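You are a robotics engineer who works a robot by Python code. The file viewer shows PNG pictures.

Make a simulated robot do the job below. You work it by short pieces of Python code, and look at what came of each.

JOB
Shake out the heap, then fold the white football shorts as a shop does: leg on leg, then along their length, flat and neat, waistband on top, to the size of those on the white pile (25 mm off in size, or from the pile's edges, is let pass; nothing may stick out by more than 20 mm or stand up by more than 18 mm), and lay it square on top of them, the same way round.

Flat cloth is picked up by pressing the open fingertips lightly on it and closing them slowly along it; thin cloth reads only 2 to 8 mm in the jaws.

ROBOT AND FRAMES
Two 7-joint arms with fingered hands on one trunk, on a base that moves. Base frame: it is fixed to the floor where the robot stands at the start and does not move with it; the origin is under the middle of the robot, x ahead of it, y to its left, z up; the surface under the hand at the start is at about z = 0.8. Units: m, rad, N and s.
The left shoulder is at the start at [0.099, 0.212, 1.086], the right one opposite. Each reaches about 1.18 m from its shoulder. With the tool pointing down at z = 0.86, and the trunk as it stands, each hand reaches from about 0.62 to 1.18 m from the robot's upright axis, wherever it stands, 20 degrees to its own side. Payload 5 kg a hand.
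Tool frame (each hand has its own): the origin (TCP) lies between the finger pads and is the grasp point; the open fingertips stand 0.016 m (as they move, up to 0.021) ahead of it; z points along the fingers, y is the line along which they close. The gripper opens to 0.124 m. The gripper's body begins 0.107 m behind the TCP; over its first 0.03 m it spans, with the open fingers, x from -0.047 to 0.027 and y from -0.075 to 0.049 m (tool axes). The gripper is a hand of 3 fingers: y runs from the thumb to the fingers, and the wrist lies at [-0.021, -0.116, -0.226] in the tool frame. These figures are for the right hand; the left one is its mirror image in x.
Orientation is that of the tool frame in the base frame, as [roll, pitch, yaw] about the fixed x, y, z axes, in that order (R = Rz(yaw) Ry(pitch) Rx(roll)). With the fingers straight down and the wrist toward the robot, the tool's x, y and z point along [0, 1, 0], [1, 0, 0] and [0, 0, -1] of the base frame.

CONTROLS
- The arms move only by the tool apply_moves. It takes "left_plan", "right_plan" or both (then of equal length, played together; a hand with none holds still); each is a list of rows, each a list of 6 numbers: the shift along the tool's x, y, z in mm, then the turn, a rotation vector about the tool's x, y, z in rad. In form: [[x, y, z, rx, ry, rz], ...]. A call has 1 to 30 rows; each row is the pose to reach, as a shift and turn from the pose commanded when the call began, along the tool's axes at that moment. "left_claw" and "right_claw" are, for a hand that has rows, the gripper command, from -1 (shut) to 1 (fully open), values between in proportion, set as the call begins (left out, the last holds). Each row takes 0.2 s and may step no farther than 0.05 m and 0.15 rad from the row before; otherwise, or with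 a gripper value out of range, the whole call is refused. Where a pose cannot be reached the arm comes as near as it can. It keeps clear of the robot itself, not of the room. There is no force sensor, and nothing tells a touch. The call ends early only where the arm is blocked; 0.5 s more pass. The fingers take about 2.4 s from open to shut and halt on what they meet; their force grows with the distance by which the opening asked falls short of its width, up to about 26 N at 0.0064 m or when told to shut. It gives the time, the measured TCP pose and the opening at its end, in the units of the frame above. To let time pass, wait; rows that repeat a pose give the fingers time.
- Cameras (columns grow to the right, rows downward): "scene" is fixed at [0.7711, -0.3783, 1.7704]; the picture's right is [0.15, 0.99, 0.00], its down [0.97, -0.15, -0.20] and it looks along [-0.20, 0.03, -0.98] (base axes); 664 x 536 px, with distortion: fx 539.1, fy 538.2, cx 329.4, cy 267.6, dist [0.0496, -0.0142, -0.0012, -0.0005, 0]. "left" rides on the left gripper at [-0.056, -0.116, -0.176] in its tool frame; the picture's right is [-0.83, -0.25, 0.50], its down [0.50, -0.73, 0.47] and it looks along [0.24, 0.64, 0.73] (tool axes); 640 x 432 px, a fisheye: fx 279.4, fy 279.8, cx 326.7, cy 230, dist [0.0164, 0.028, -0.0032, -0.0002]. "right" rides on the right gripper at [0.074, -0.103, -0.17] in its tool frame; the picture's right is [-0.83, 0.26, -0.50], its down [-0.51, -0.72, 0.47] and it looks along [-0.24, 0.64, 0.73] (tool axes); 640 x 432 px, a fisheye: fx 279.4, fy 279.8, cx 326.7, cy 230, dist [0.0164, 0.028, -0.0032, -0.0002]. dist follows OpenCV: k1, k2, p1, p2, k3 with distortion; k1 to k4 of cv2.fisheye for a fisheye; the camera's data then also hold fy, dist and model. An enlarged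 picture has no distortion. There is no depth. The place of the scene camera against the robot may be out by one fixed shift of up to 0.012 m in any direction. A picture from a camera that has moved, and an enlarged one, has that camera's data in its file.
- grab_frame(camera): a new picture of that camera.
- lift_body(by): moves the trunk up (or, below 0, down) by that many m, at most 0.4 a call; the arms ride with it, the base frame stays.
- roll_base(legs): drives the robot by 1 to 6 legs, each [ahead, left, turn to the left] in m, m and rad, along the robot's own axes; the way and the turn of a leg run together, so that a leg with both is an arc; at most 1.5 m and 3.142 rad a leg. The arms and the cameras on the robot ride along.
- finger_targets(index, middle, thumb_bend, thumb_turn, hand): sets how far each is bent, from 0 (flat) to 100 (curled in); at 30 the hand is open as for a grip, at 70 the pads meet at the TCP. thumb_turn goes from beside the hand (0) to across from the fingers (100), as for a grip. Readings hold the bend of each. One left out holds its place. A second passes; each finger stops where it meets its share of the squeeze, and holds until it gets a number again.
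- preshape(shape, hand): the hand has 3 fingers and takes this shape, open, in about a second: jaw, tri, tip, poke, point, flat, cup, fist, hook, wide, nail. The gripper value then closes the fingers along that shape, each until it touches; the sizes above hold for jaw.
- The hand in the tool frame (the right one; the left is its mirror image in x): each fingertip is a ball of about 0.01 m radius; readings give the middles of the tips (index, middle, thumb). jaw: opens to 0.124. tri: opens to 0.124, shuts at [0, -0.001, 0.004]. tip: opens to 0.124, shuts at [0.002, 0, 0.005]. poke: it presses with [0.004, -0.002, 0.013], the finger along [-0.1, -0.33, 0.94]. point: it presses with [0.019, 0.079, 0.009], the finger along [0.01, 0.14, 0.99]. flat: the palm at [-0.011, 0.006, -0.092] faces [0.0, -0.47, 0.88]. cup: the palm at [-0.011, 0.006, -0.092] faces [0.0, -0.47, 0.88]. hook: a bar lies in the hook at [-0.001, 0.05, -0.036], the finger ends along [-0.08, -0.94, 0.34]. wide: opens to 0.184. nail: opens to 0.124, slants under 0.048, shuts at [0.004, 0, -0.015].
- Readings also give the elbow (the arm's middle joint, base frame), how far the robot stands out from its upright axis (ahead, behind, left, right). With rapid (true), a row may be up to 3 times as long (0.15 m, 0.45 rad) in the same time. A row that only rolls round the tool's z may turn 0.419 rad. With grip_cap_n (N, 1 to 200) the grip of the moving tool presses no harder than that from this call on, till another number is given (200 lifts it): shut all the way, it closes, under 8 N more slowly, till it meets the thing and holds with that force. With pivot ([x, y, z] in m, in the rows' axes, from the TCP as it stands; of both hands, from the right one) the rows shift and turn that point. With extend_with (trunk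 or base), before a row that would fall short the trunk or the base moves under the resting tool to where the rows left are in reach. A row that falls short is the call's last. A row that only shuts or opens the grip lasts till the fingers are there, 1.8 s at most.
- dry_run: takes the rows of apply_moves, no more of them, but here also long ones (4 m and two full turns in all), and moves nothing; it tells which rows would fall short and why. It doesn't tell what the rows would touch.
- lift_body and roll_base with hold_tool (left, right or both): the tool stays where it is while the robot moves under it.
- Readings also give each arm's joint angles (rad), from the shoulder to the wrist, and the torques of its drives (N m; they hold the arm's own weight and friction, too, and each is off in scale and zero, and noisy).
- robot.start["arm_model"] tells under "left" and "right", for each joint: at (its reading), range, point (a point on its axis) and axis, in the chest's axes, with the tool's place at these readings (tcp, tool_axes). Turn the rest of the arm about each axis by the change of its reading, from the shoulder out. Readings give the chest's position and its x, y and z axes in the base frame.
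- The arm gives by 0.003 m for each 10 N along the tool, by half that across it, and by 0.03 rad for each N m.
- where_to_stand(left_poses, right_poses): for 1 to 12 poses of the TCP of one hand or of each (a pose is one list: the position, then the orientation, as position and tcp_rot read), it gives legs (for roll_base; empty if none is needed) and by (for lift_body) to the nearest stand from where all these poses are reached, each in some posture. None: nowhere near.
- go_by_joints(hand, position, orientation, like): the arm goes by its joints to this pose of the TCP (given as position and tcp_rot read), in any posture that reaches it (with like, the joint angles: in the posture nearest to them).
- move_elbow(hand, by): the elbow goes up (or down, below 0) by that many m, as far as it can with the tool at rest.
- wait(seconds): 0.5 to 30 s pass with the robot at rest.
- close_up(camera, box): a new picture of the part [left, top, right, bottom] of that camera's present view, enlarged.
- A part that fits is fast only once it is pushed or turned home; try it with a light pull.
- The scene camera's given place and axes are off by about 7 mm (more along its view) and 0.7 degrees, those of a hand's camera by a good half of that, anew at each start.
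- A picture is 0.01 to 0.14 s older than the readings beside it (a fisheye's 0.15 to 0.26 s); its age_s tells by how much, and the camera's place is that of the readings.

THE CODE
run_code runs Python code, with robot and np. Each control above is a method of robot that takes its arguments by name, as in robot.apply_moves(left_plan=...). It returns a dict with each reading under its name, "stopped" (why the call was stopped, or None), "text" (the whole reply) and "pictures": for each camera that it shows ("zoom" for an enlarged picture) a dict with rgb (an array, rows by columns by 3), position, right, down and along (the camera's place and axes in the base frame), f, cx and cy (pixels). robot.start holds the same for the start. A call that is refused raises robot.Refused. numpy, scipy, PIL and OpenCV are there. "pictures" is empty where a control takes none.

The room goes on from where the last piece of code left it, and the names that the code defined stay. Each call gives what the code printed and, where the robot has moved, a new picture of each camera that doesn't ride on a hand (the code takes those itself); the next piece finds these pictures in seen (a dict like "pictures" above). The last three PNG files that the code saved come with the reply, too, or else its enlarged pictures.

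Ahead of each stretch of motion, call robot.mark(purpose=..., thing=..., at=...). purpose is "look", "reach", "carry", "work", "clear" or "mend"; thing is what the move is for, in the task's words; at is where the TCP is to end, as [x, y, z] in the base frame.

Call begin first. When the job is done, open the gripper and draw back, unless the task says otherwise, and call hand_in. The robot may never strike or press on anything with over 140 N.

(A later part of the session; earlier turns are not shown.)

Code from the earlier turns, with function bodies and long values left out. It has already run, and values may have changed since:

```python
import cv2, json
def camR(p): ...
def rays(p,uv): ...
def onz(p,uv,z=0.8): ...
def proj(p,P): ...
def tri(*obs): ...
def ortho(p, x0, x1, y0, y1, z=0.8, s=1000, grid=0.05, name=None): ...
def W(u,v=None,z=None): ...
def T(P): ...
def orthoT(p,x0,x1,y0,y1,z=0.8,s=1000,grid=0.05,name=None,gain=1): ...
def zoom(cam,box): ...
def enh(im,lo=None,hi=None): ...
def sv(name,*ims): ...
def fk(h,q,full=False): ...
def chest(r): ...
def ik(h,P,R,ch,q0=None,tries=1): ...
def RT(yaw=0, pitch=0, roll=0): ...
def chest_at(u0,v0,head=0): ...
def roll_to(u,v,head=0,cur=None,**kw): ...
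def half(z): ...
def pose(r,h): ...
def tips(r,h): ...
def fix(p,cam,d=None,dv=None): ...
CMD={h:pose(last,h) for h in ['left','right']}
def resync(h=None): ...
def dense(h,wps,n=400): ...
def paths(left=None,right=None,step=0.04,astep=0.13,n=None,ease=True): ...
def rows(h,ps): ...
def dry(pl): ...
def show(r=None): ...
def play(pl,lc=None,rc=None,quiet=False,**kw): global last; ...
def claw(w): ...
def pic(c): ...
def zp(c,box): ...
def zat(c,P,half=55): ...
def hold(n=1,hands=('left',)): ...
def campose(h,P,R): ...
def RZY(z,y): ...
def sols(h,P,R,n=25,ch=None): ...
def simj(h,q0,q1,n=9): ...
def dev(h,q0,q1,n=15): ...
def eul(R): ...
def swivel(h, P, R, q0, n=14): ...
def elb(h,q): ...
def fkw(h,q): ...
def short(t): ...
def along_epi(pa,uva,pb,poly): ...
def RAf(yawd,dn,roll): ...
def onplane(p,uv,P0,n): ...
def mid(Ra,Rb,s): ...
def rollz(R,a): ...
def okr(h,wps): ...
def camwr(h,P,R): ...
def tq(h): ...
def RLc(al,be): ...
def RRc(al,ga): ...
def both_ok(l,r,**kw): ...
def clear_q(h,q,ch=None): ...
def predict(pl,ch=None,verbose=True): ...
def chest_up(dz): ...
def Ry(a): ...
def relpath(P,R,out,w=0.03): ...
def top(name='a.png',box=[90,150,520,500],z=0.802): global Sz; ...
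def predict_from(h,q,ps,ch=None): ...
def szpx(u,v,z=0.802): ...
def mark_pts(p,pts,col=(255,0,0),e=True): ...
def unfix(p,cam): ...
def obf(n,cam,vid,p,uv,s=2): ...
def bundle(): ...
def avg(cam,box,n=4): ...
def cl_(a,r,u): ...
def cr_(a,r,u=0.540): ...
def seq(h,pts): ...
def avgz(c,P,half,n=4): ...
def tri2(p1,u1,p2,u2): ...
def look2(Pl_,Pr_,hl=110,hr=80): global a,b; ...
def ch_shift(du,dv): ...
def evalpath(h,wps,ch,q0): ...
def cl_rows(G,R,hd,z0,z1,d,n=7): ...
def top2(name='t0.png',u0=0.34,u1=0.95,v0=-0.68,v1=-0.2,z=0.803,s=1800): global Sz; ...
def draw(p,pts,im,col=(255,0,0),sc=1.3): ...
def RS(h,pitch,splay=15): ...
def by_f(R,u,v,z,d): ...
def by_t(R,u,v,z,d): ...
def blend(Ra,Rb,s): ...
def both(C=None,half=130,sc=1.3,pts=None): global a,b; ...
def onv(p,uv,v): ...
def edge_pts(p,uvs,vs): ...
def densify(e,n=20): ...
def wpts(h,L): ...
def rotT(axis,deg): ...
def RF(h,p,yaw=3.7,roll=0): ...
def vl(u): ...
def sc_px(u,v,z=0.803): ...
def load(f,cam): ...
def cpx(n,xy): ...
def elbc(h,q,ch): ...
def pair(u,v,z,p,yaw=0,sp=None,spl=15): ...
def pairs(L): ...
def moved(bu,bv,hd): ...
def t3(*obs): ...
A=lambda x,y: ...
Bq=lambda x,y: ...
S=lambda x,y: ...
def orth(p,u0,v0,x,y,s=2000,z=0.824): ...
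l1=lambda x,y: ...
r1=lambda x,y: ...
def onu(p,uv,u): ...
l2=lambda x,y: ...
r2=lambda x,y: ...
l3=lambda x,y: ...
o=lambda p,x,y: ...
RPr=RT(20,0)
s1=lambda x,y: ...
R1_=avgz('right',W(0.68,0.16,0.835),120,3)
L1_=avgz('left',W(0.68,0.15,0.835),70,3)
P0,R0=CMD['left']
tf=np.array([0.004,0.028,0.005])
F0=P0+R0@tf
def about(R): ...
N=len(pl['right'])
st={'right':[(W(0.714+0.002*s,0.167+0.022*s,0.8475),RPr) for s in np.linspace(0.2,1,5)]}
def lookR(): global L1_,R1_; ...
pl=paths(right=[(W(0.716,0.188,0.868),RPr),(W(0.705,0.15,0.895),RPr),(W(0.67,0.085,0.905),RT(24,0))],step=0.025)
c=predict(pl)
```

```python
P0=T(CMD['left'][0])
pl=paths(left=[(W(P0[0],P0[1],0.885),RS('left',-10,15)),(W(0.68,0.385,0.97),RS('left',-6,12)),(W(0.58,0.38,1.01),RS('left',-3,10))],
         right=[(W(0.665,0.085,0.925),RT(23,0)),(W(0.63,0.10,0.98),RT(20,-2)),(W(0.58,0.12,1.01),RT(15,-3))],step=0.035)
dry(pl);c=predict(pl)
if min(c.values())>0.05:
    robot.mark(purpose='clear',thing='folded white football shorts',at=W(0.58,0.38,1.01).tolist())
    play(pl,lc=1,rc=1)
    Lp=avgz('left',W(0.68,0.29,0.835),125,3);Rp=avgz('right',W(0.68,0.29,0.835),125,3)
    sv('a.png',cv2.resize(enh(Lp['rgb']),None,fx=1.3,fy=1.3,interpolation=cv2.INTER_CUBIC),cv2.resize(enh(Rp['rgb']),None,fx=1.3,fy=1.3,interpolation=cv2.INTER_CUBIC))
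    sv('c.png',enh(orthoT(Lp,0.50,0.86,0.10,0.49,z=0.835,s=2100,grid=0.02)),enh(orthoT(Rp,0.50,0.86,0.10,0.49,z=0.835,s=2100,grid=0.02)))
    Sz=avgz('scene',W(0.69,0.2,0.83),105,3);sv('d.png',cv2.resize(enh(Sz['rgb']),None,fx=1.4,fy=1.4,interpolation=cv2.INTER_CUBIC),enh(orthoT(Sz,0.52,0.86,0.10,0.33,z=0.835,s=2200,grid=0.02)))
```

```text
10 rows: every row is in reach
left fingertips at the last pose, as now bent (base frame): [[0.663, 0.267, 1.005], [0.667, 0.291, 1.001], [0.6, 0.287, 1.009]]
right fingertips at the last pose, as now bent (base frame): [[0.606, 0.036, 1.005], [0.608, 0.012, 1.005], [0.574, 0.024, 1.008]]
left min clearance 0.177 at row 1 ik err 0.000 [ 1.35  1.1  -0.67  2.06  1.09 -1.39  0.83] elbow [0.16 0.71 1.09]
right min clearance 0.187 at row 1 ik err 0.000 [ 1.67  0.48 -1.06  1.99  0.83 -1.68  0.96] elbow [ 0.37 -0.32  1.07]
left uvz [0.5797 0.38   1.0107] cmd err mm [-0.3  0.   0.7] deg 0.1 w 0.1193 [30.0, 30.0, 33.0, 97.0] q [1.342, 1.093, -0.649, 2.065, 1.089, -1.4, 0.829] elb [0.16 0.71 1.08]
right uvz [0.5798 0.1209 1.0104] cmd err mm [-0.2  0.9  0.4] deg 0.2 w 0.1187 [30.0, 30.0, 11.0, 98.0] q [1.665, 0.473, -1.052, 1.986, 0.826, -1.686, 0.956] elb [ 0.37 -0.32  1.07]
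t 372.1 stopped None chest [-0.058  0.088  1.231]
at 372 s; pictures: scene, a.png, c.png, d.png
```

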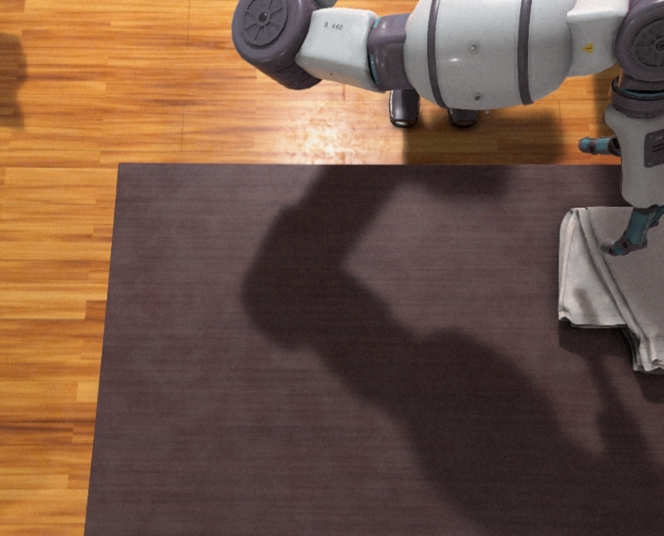

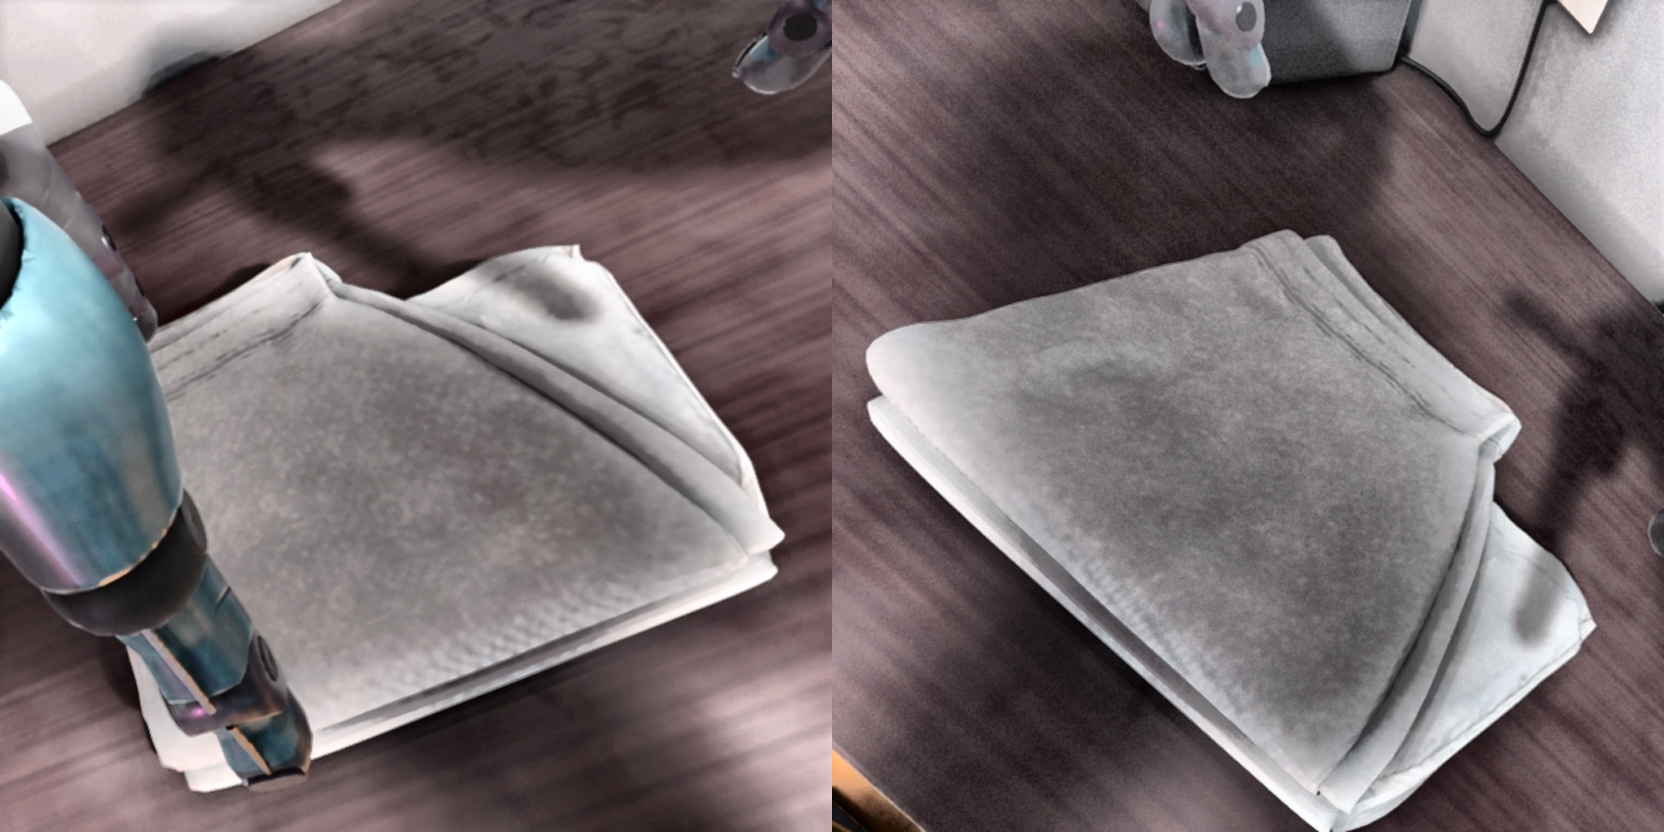

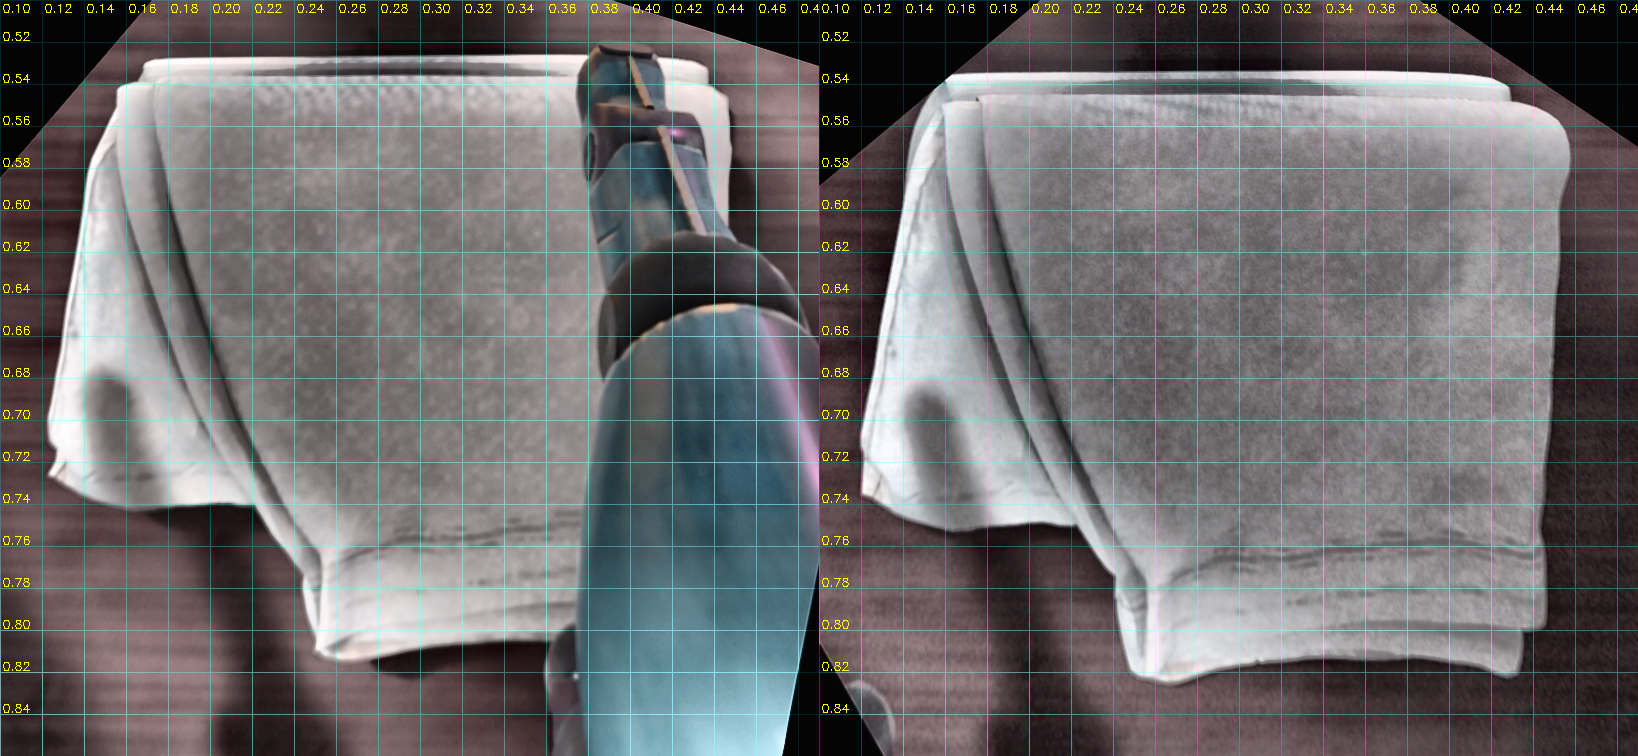

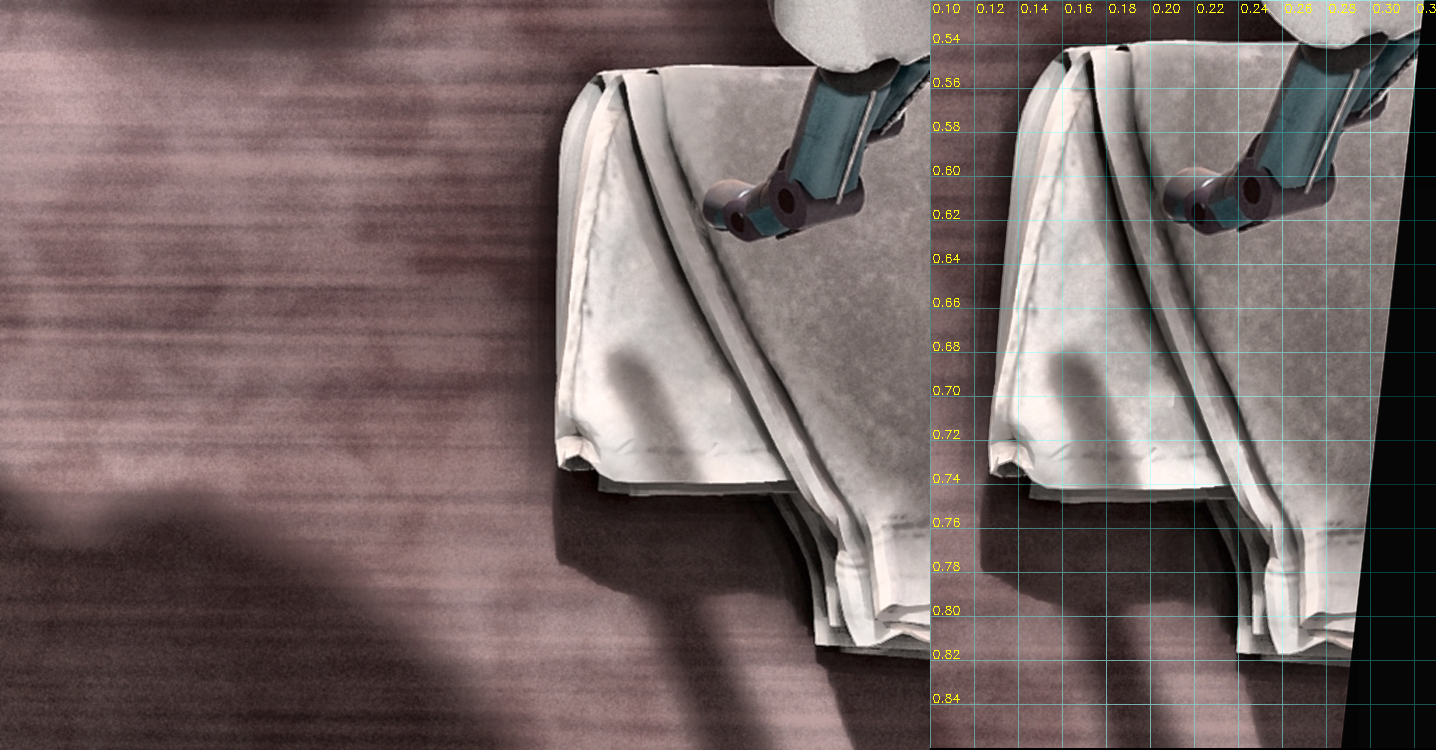

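```python
a1=avgz('left',W(0.56,0.435,0.84),30,3);a2=avgz('right',W(0.56,0.435,0.84),30,3)
sv('a.png',cv2.resize(enh(a1['rgb']),None,fx=1.3,fy=1.3,interpolation=cv2.INTER_CUBIC),cv2.resize(enh(a2['rgb']),None,fx=1.3,fy=1.3,interpolation=cv2.INTER_CUBIC))
print('hem corner',t3(o(Lp,578,245),o(Rp,1595,629)))
print('waist corner',t3(o(Lp,310,253),o(Rp,1509,412)))
print('fold right',t3(o(Lp,783,537),o(Rp,1347,812)))
print('fold left',t3(o(Lp,161,765),o(Rp,867,358)),'pile',t3(o(Lp,189,790),o(Rp,868,405)))
print('seam mid',t3(o(Lp,330,290),o(Rp,1481,446)))
```

```text
hem corner (array([0.7307, 0.1194, 0.8324]), array([2.9, 2.9]))
waist corner (array([0.7921, 0.2556, 0.8567]), array([3.1, 3.1]))
fold right (array([0.5434, 0.1604, 0.8427]), array([3.7, 3.7]))
fold left (array([0.5497, 0.4454, 0.838 ]), array([4., 4.])) pile (array([0.5399, 0.4398, 0.8185]), array([5.1, 5.1]))
seam mid (array([0.7716, 0.2534, 0.8385]), array([2.1, 2.1]))
at 372 s; pictures: a.png
```

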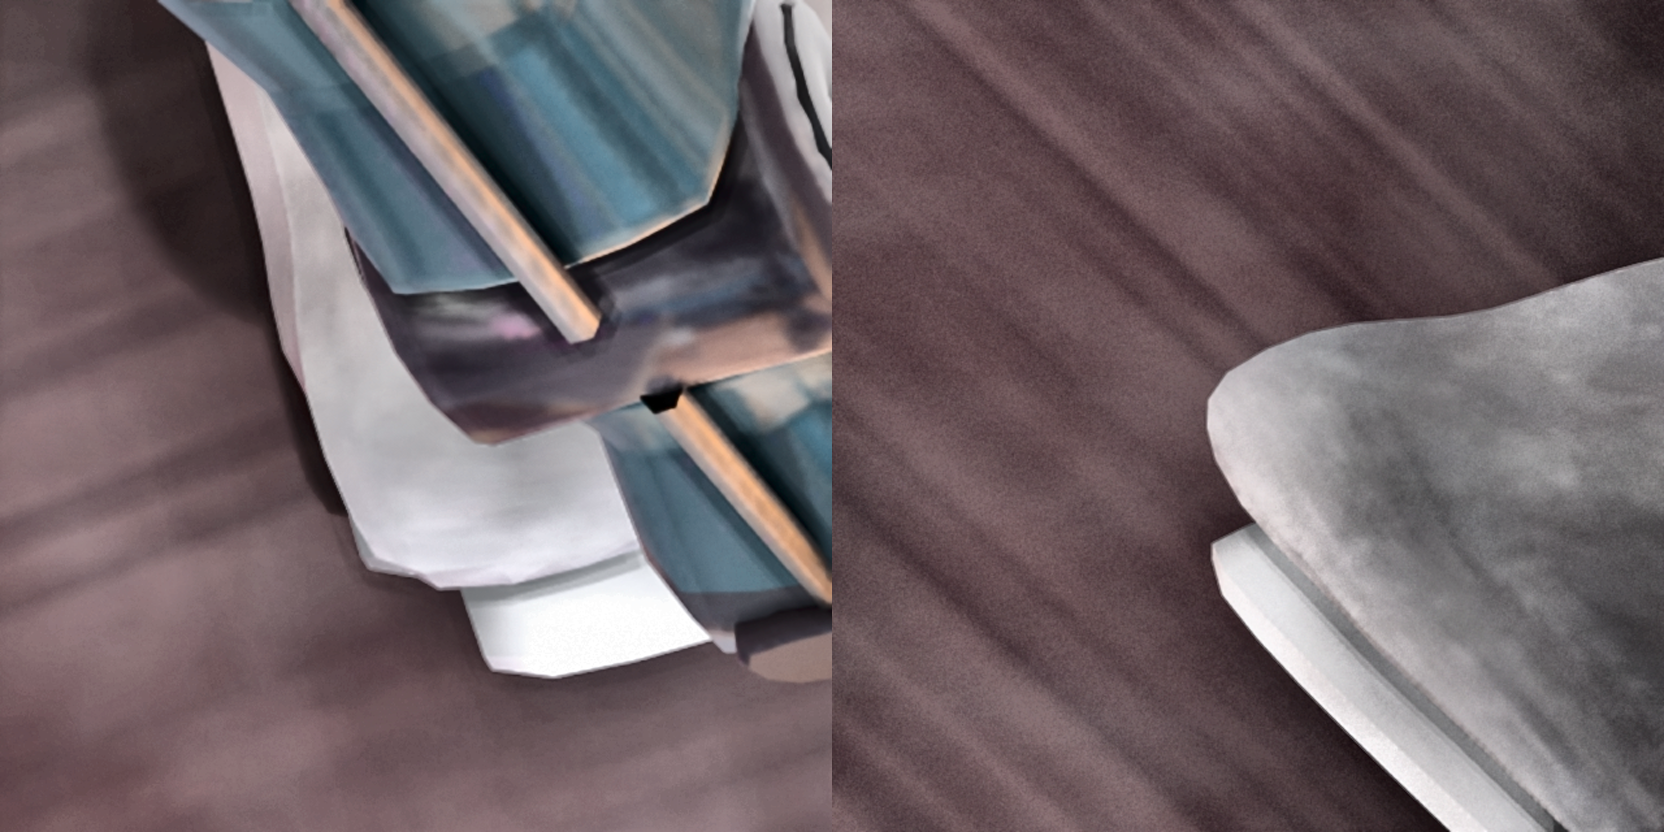

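```python
from PIL import Image
r = robot.grab_frame(camera="scene")
Image.fromarray(r["pictures"]["scene"]["rgb"]).resize((1328,1072), Image.LANCZOS).save("final_scene.png")
for c in ("left","right"):
    rr = robot.grab_frame(camera=c)
    Image.fromarray(rr["pictures"][c]["rgb"]).resize((1280,864), Image.LANCZOS).save(f"final_{c}.png")
print(r["text"][:1500])
```

```text
taken
at 372 s; pictures: final_scene.png, final_left.png, final_right.png
```

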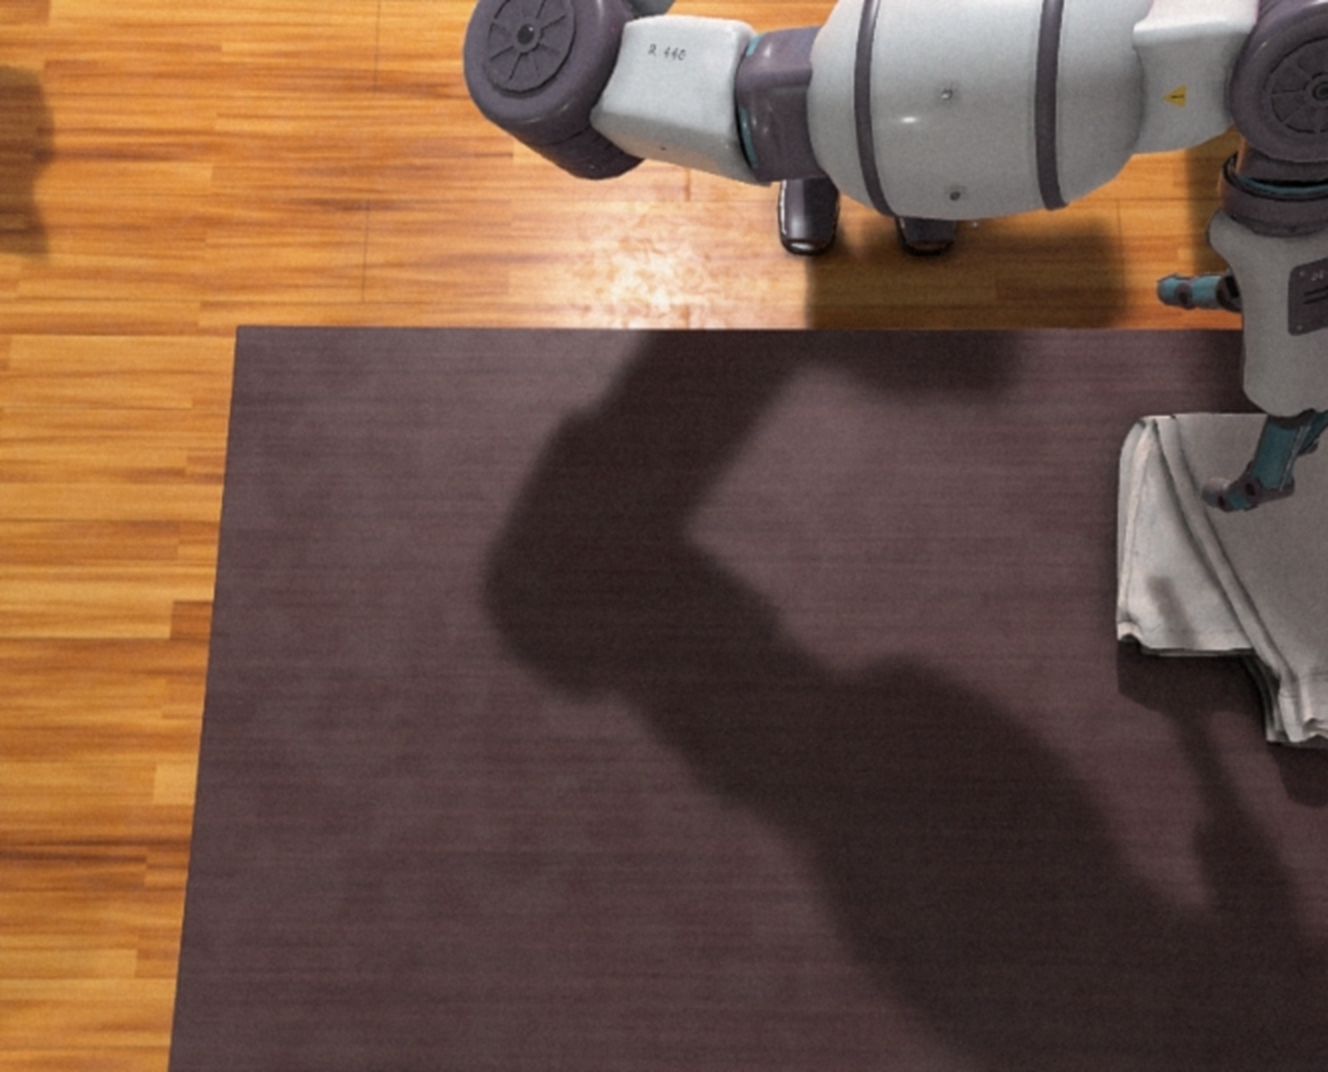

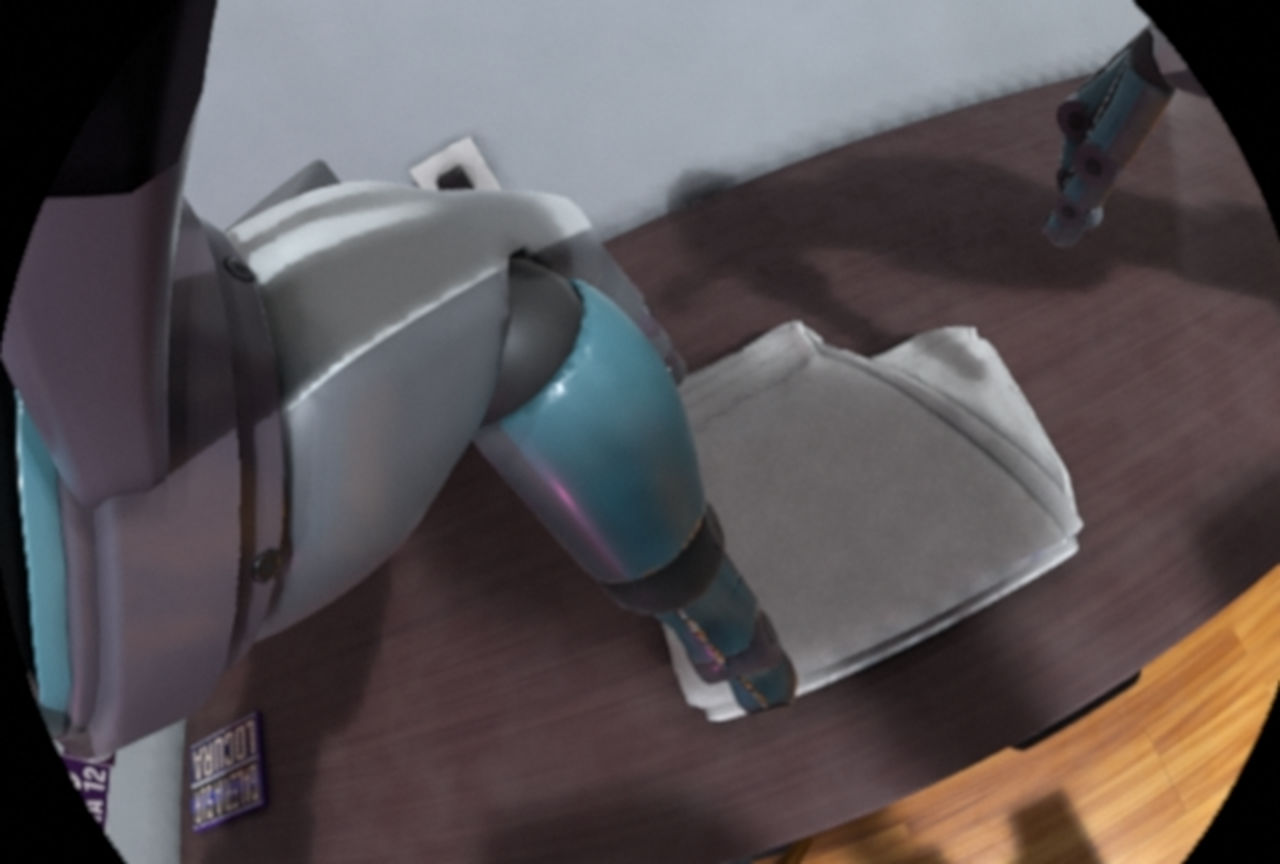

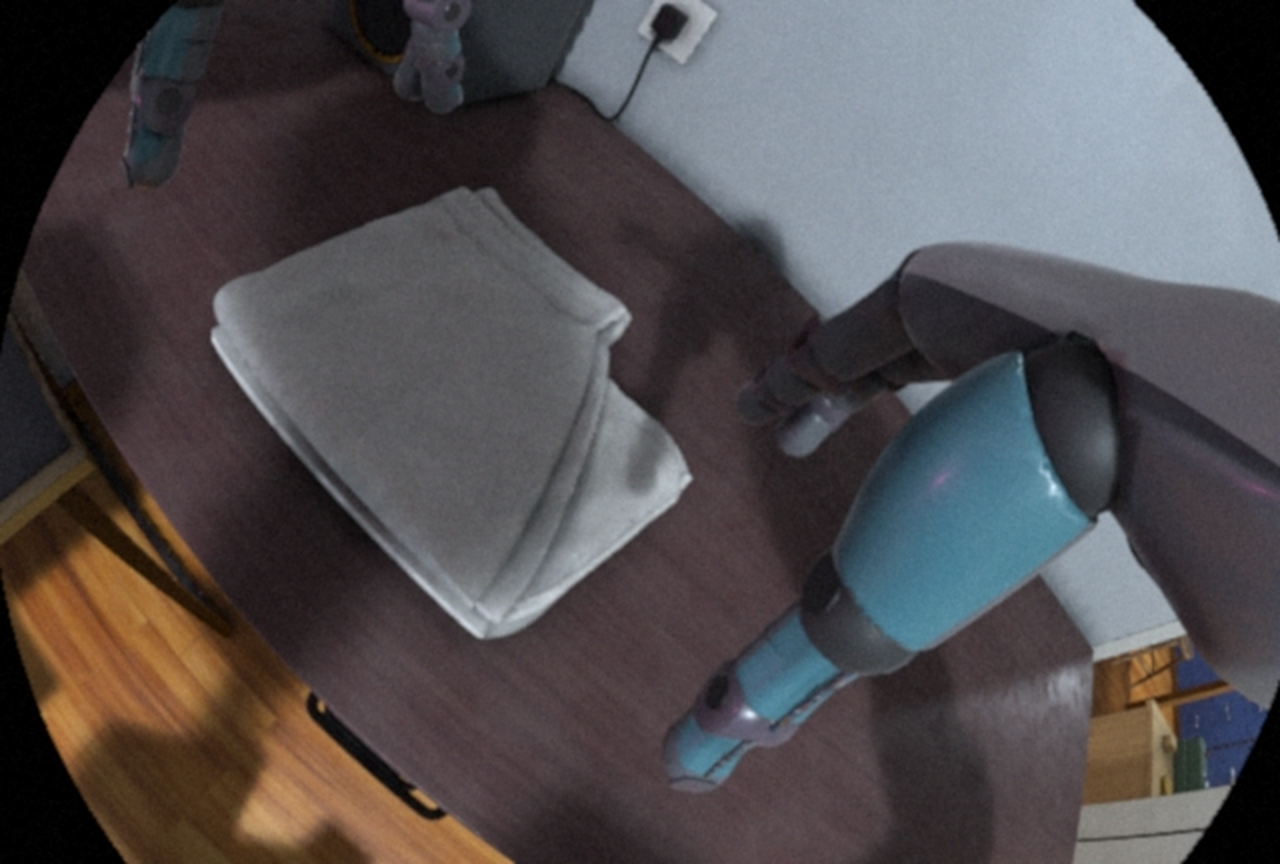

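Request:
hand_in()

```text
Handed in.
```

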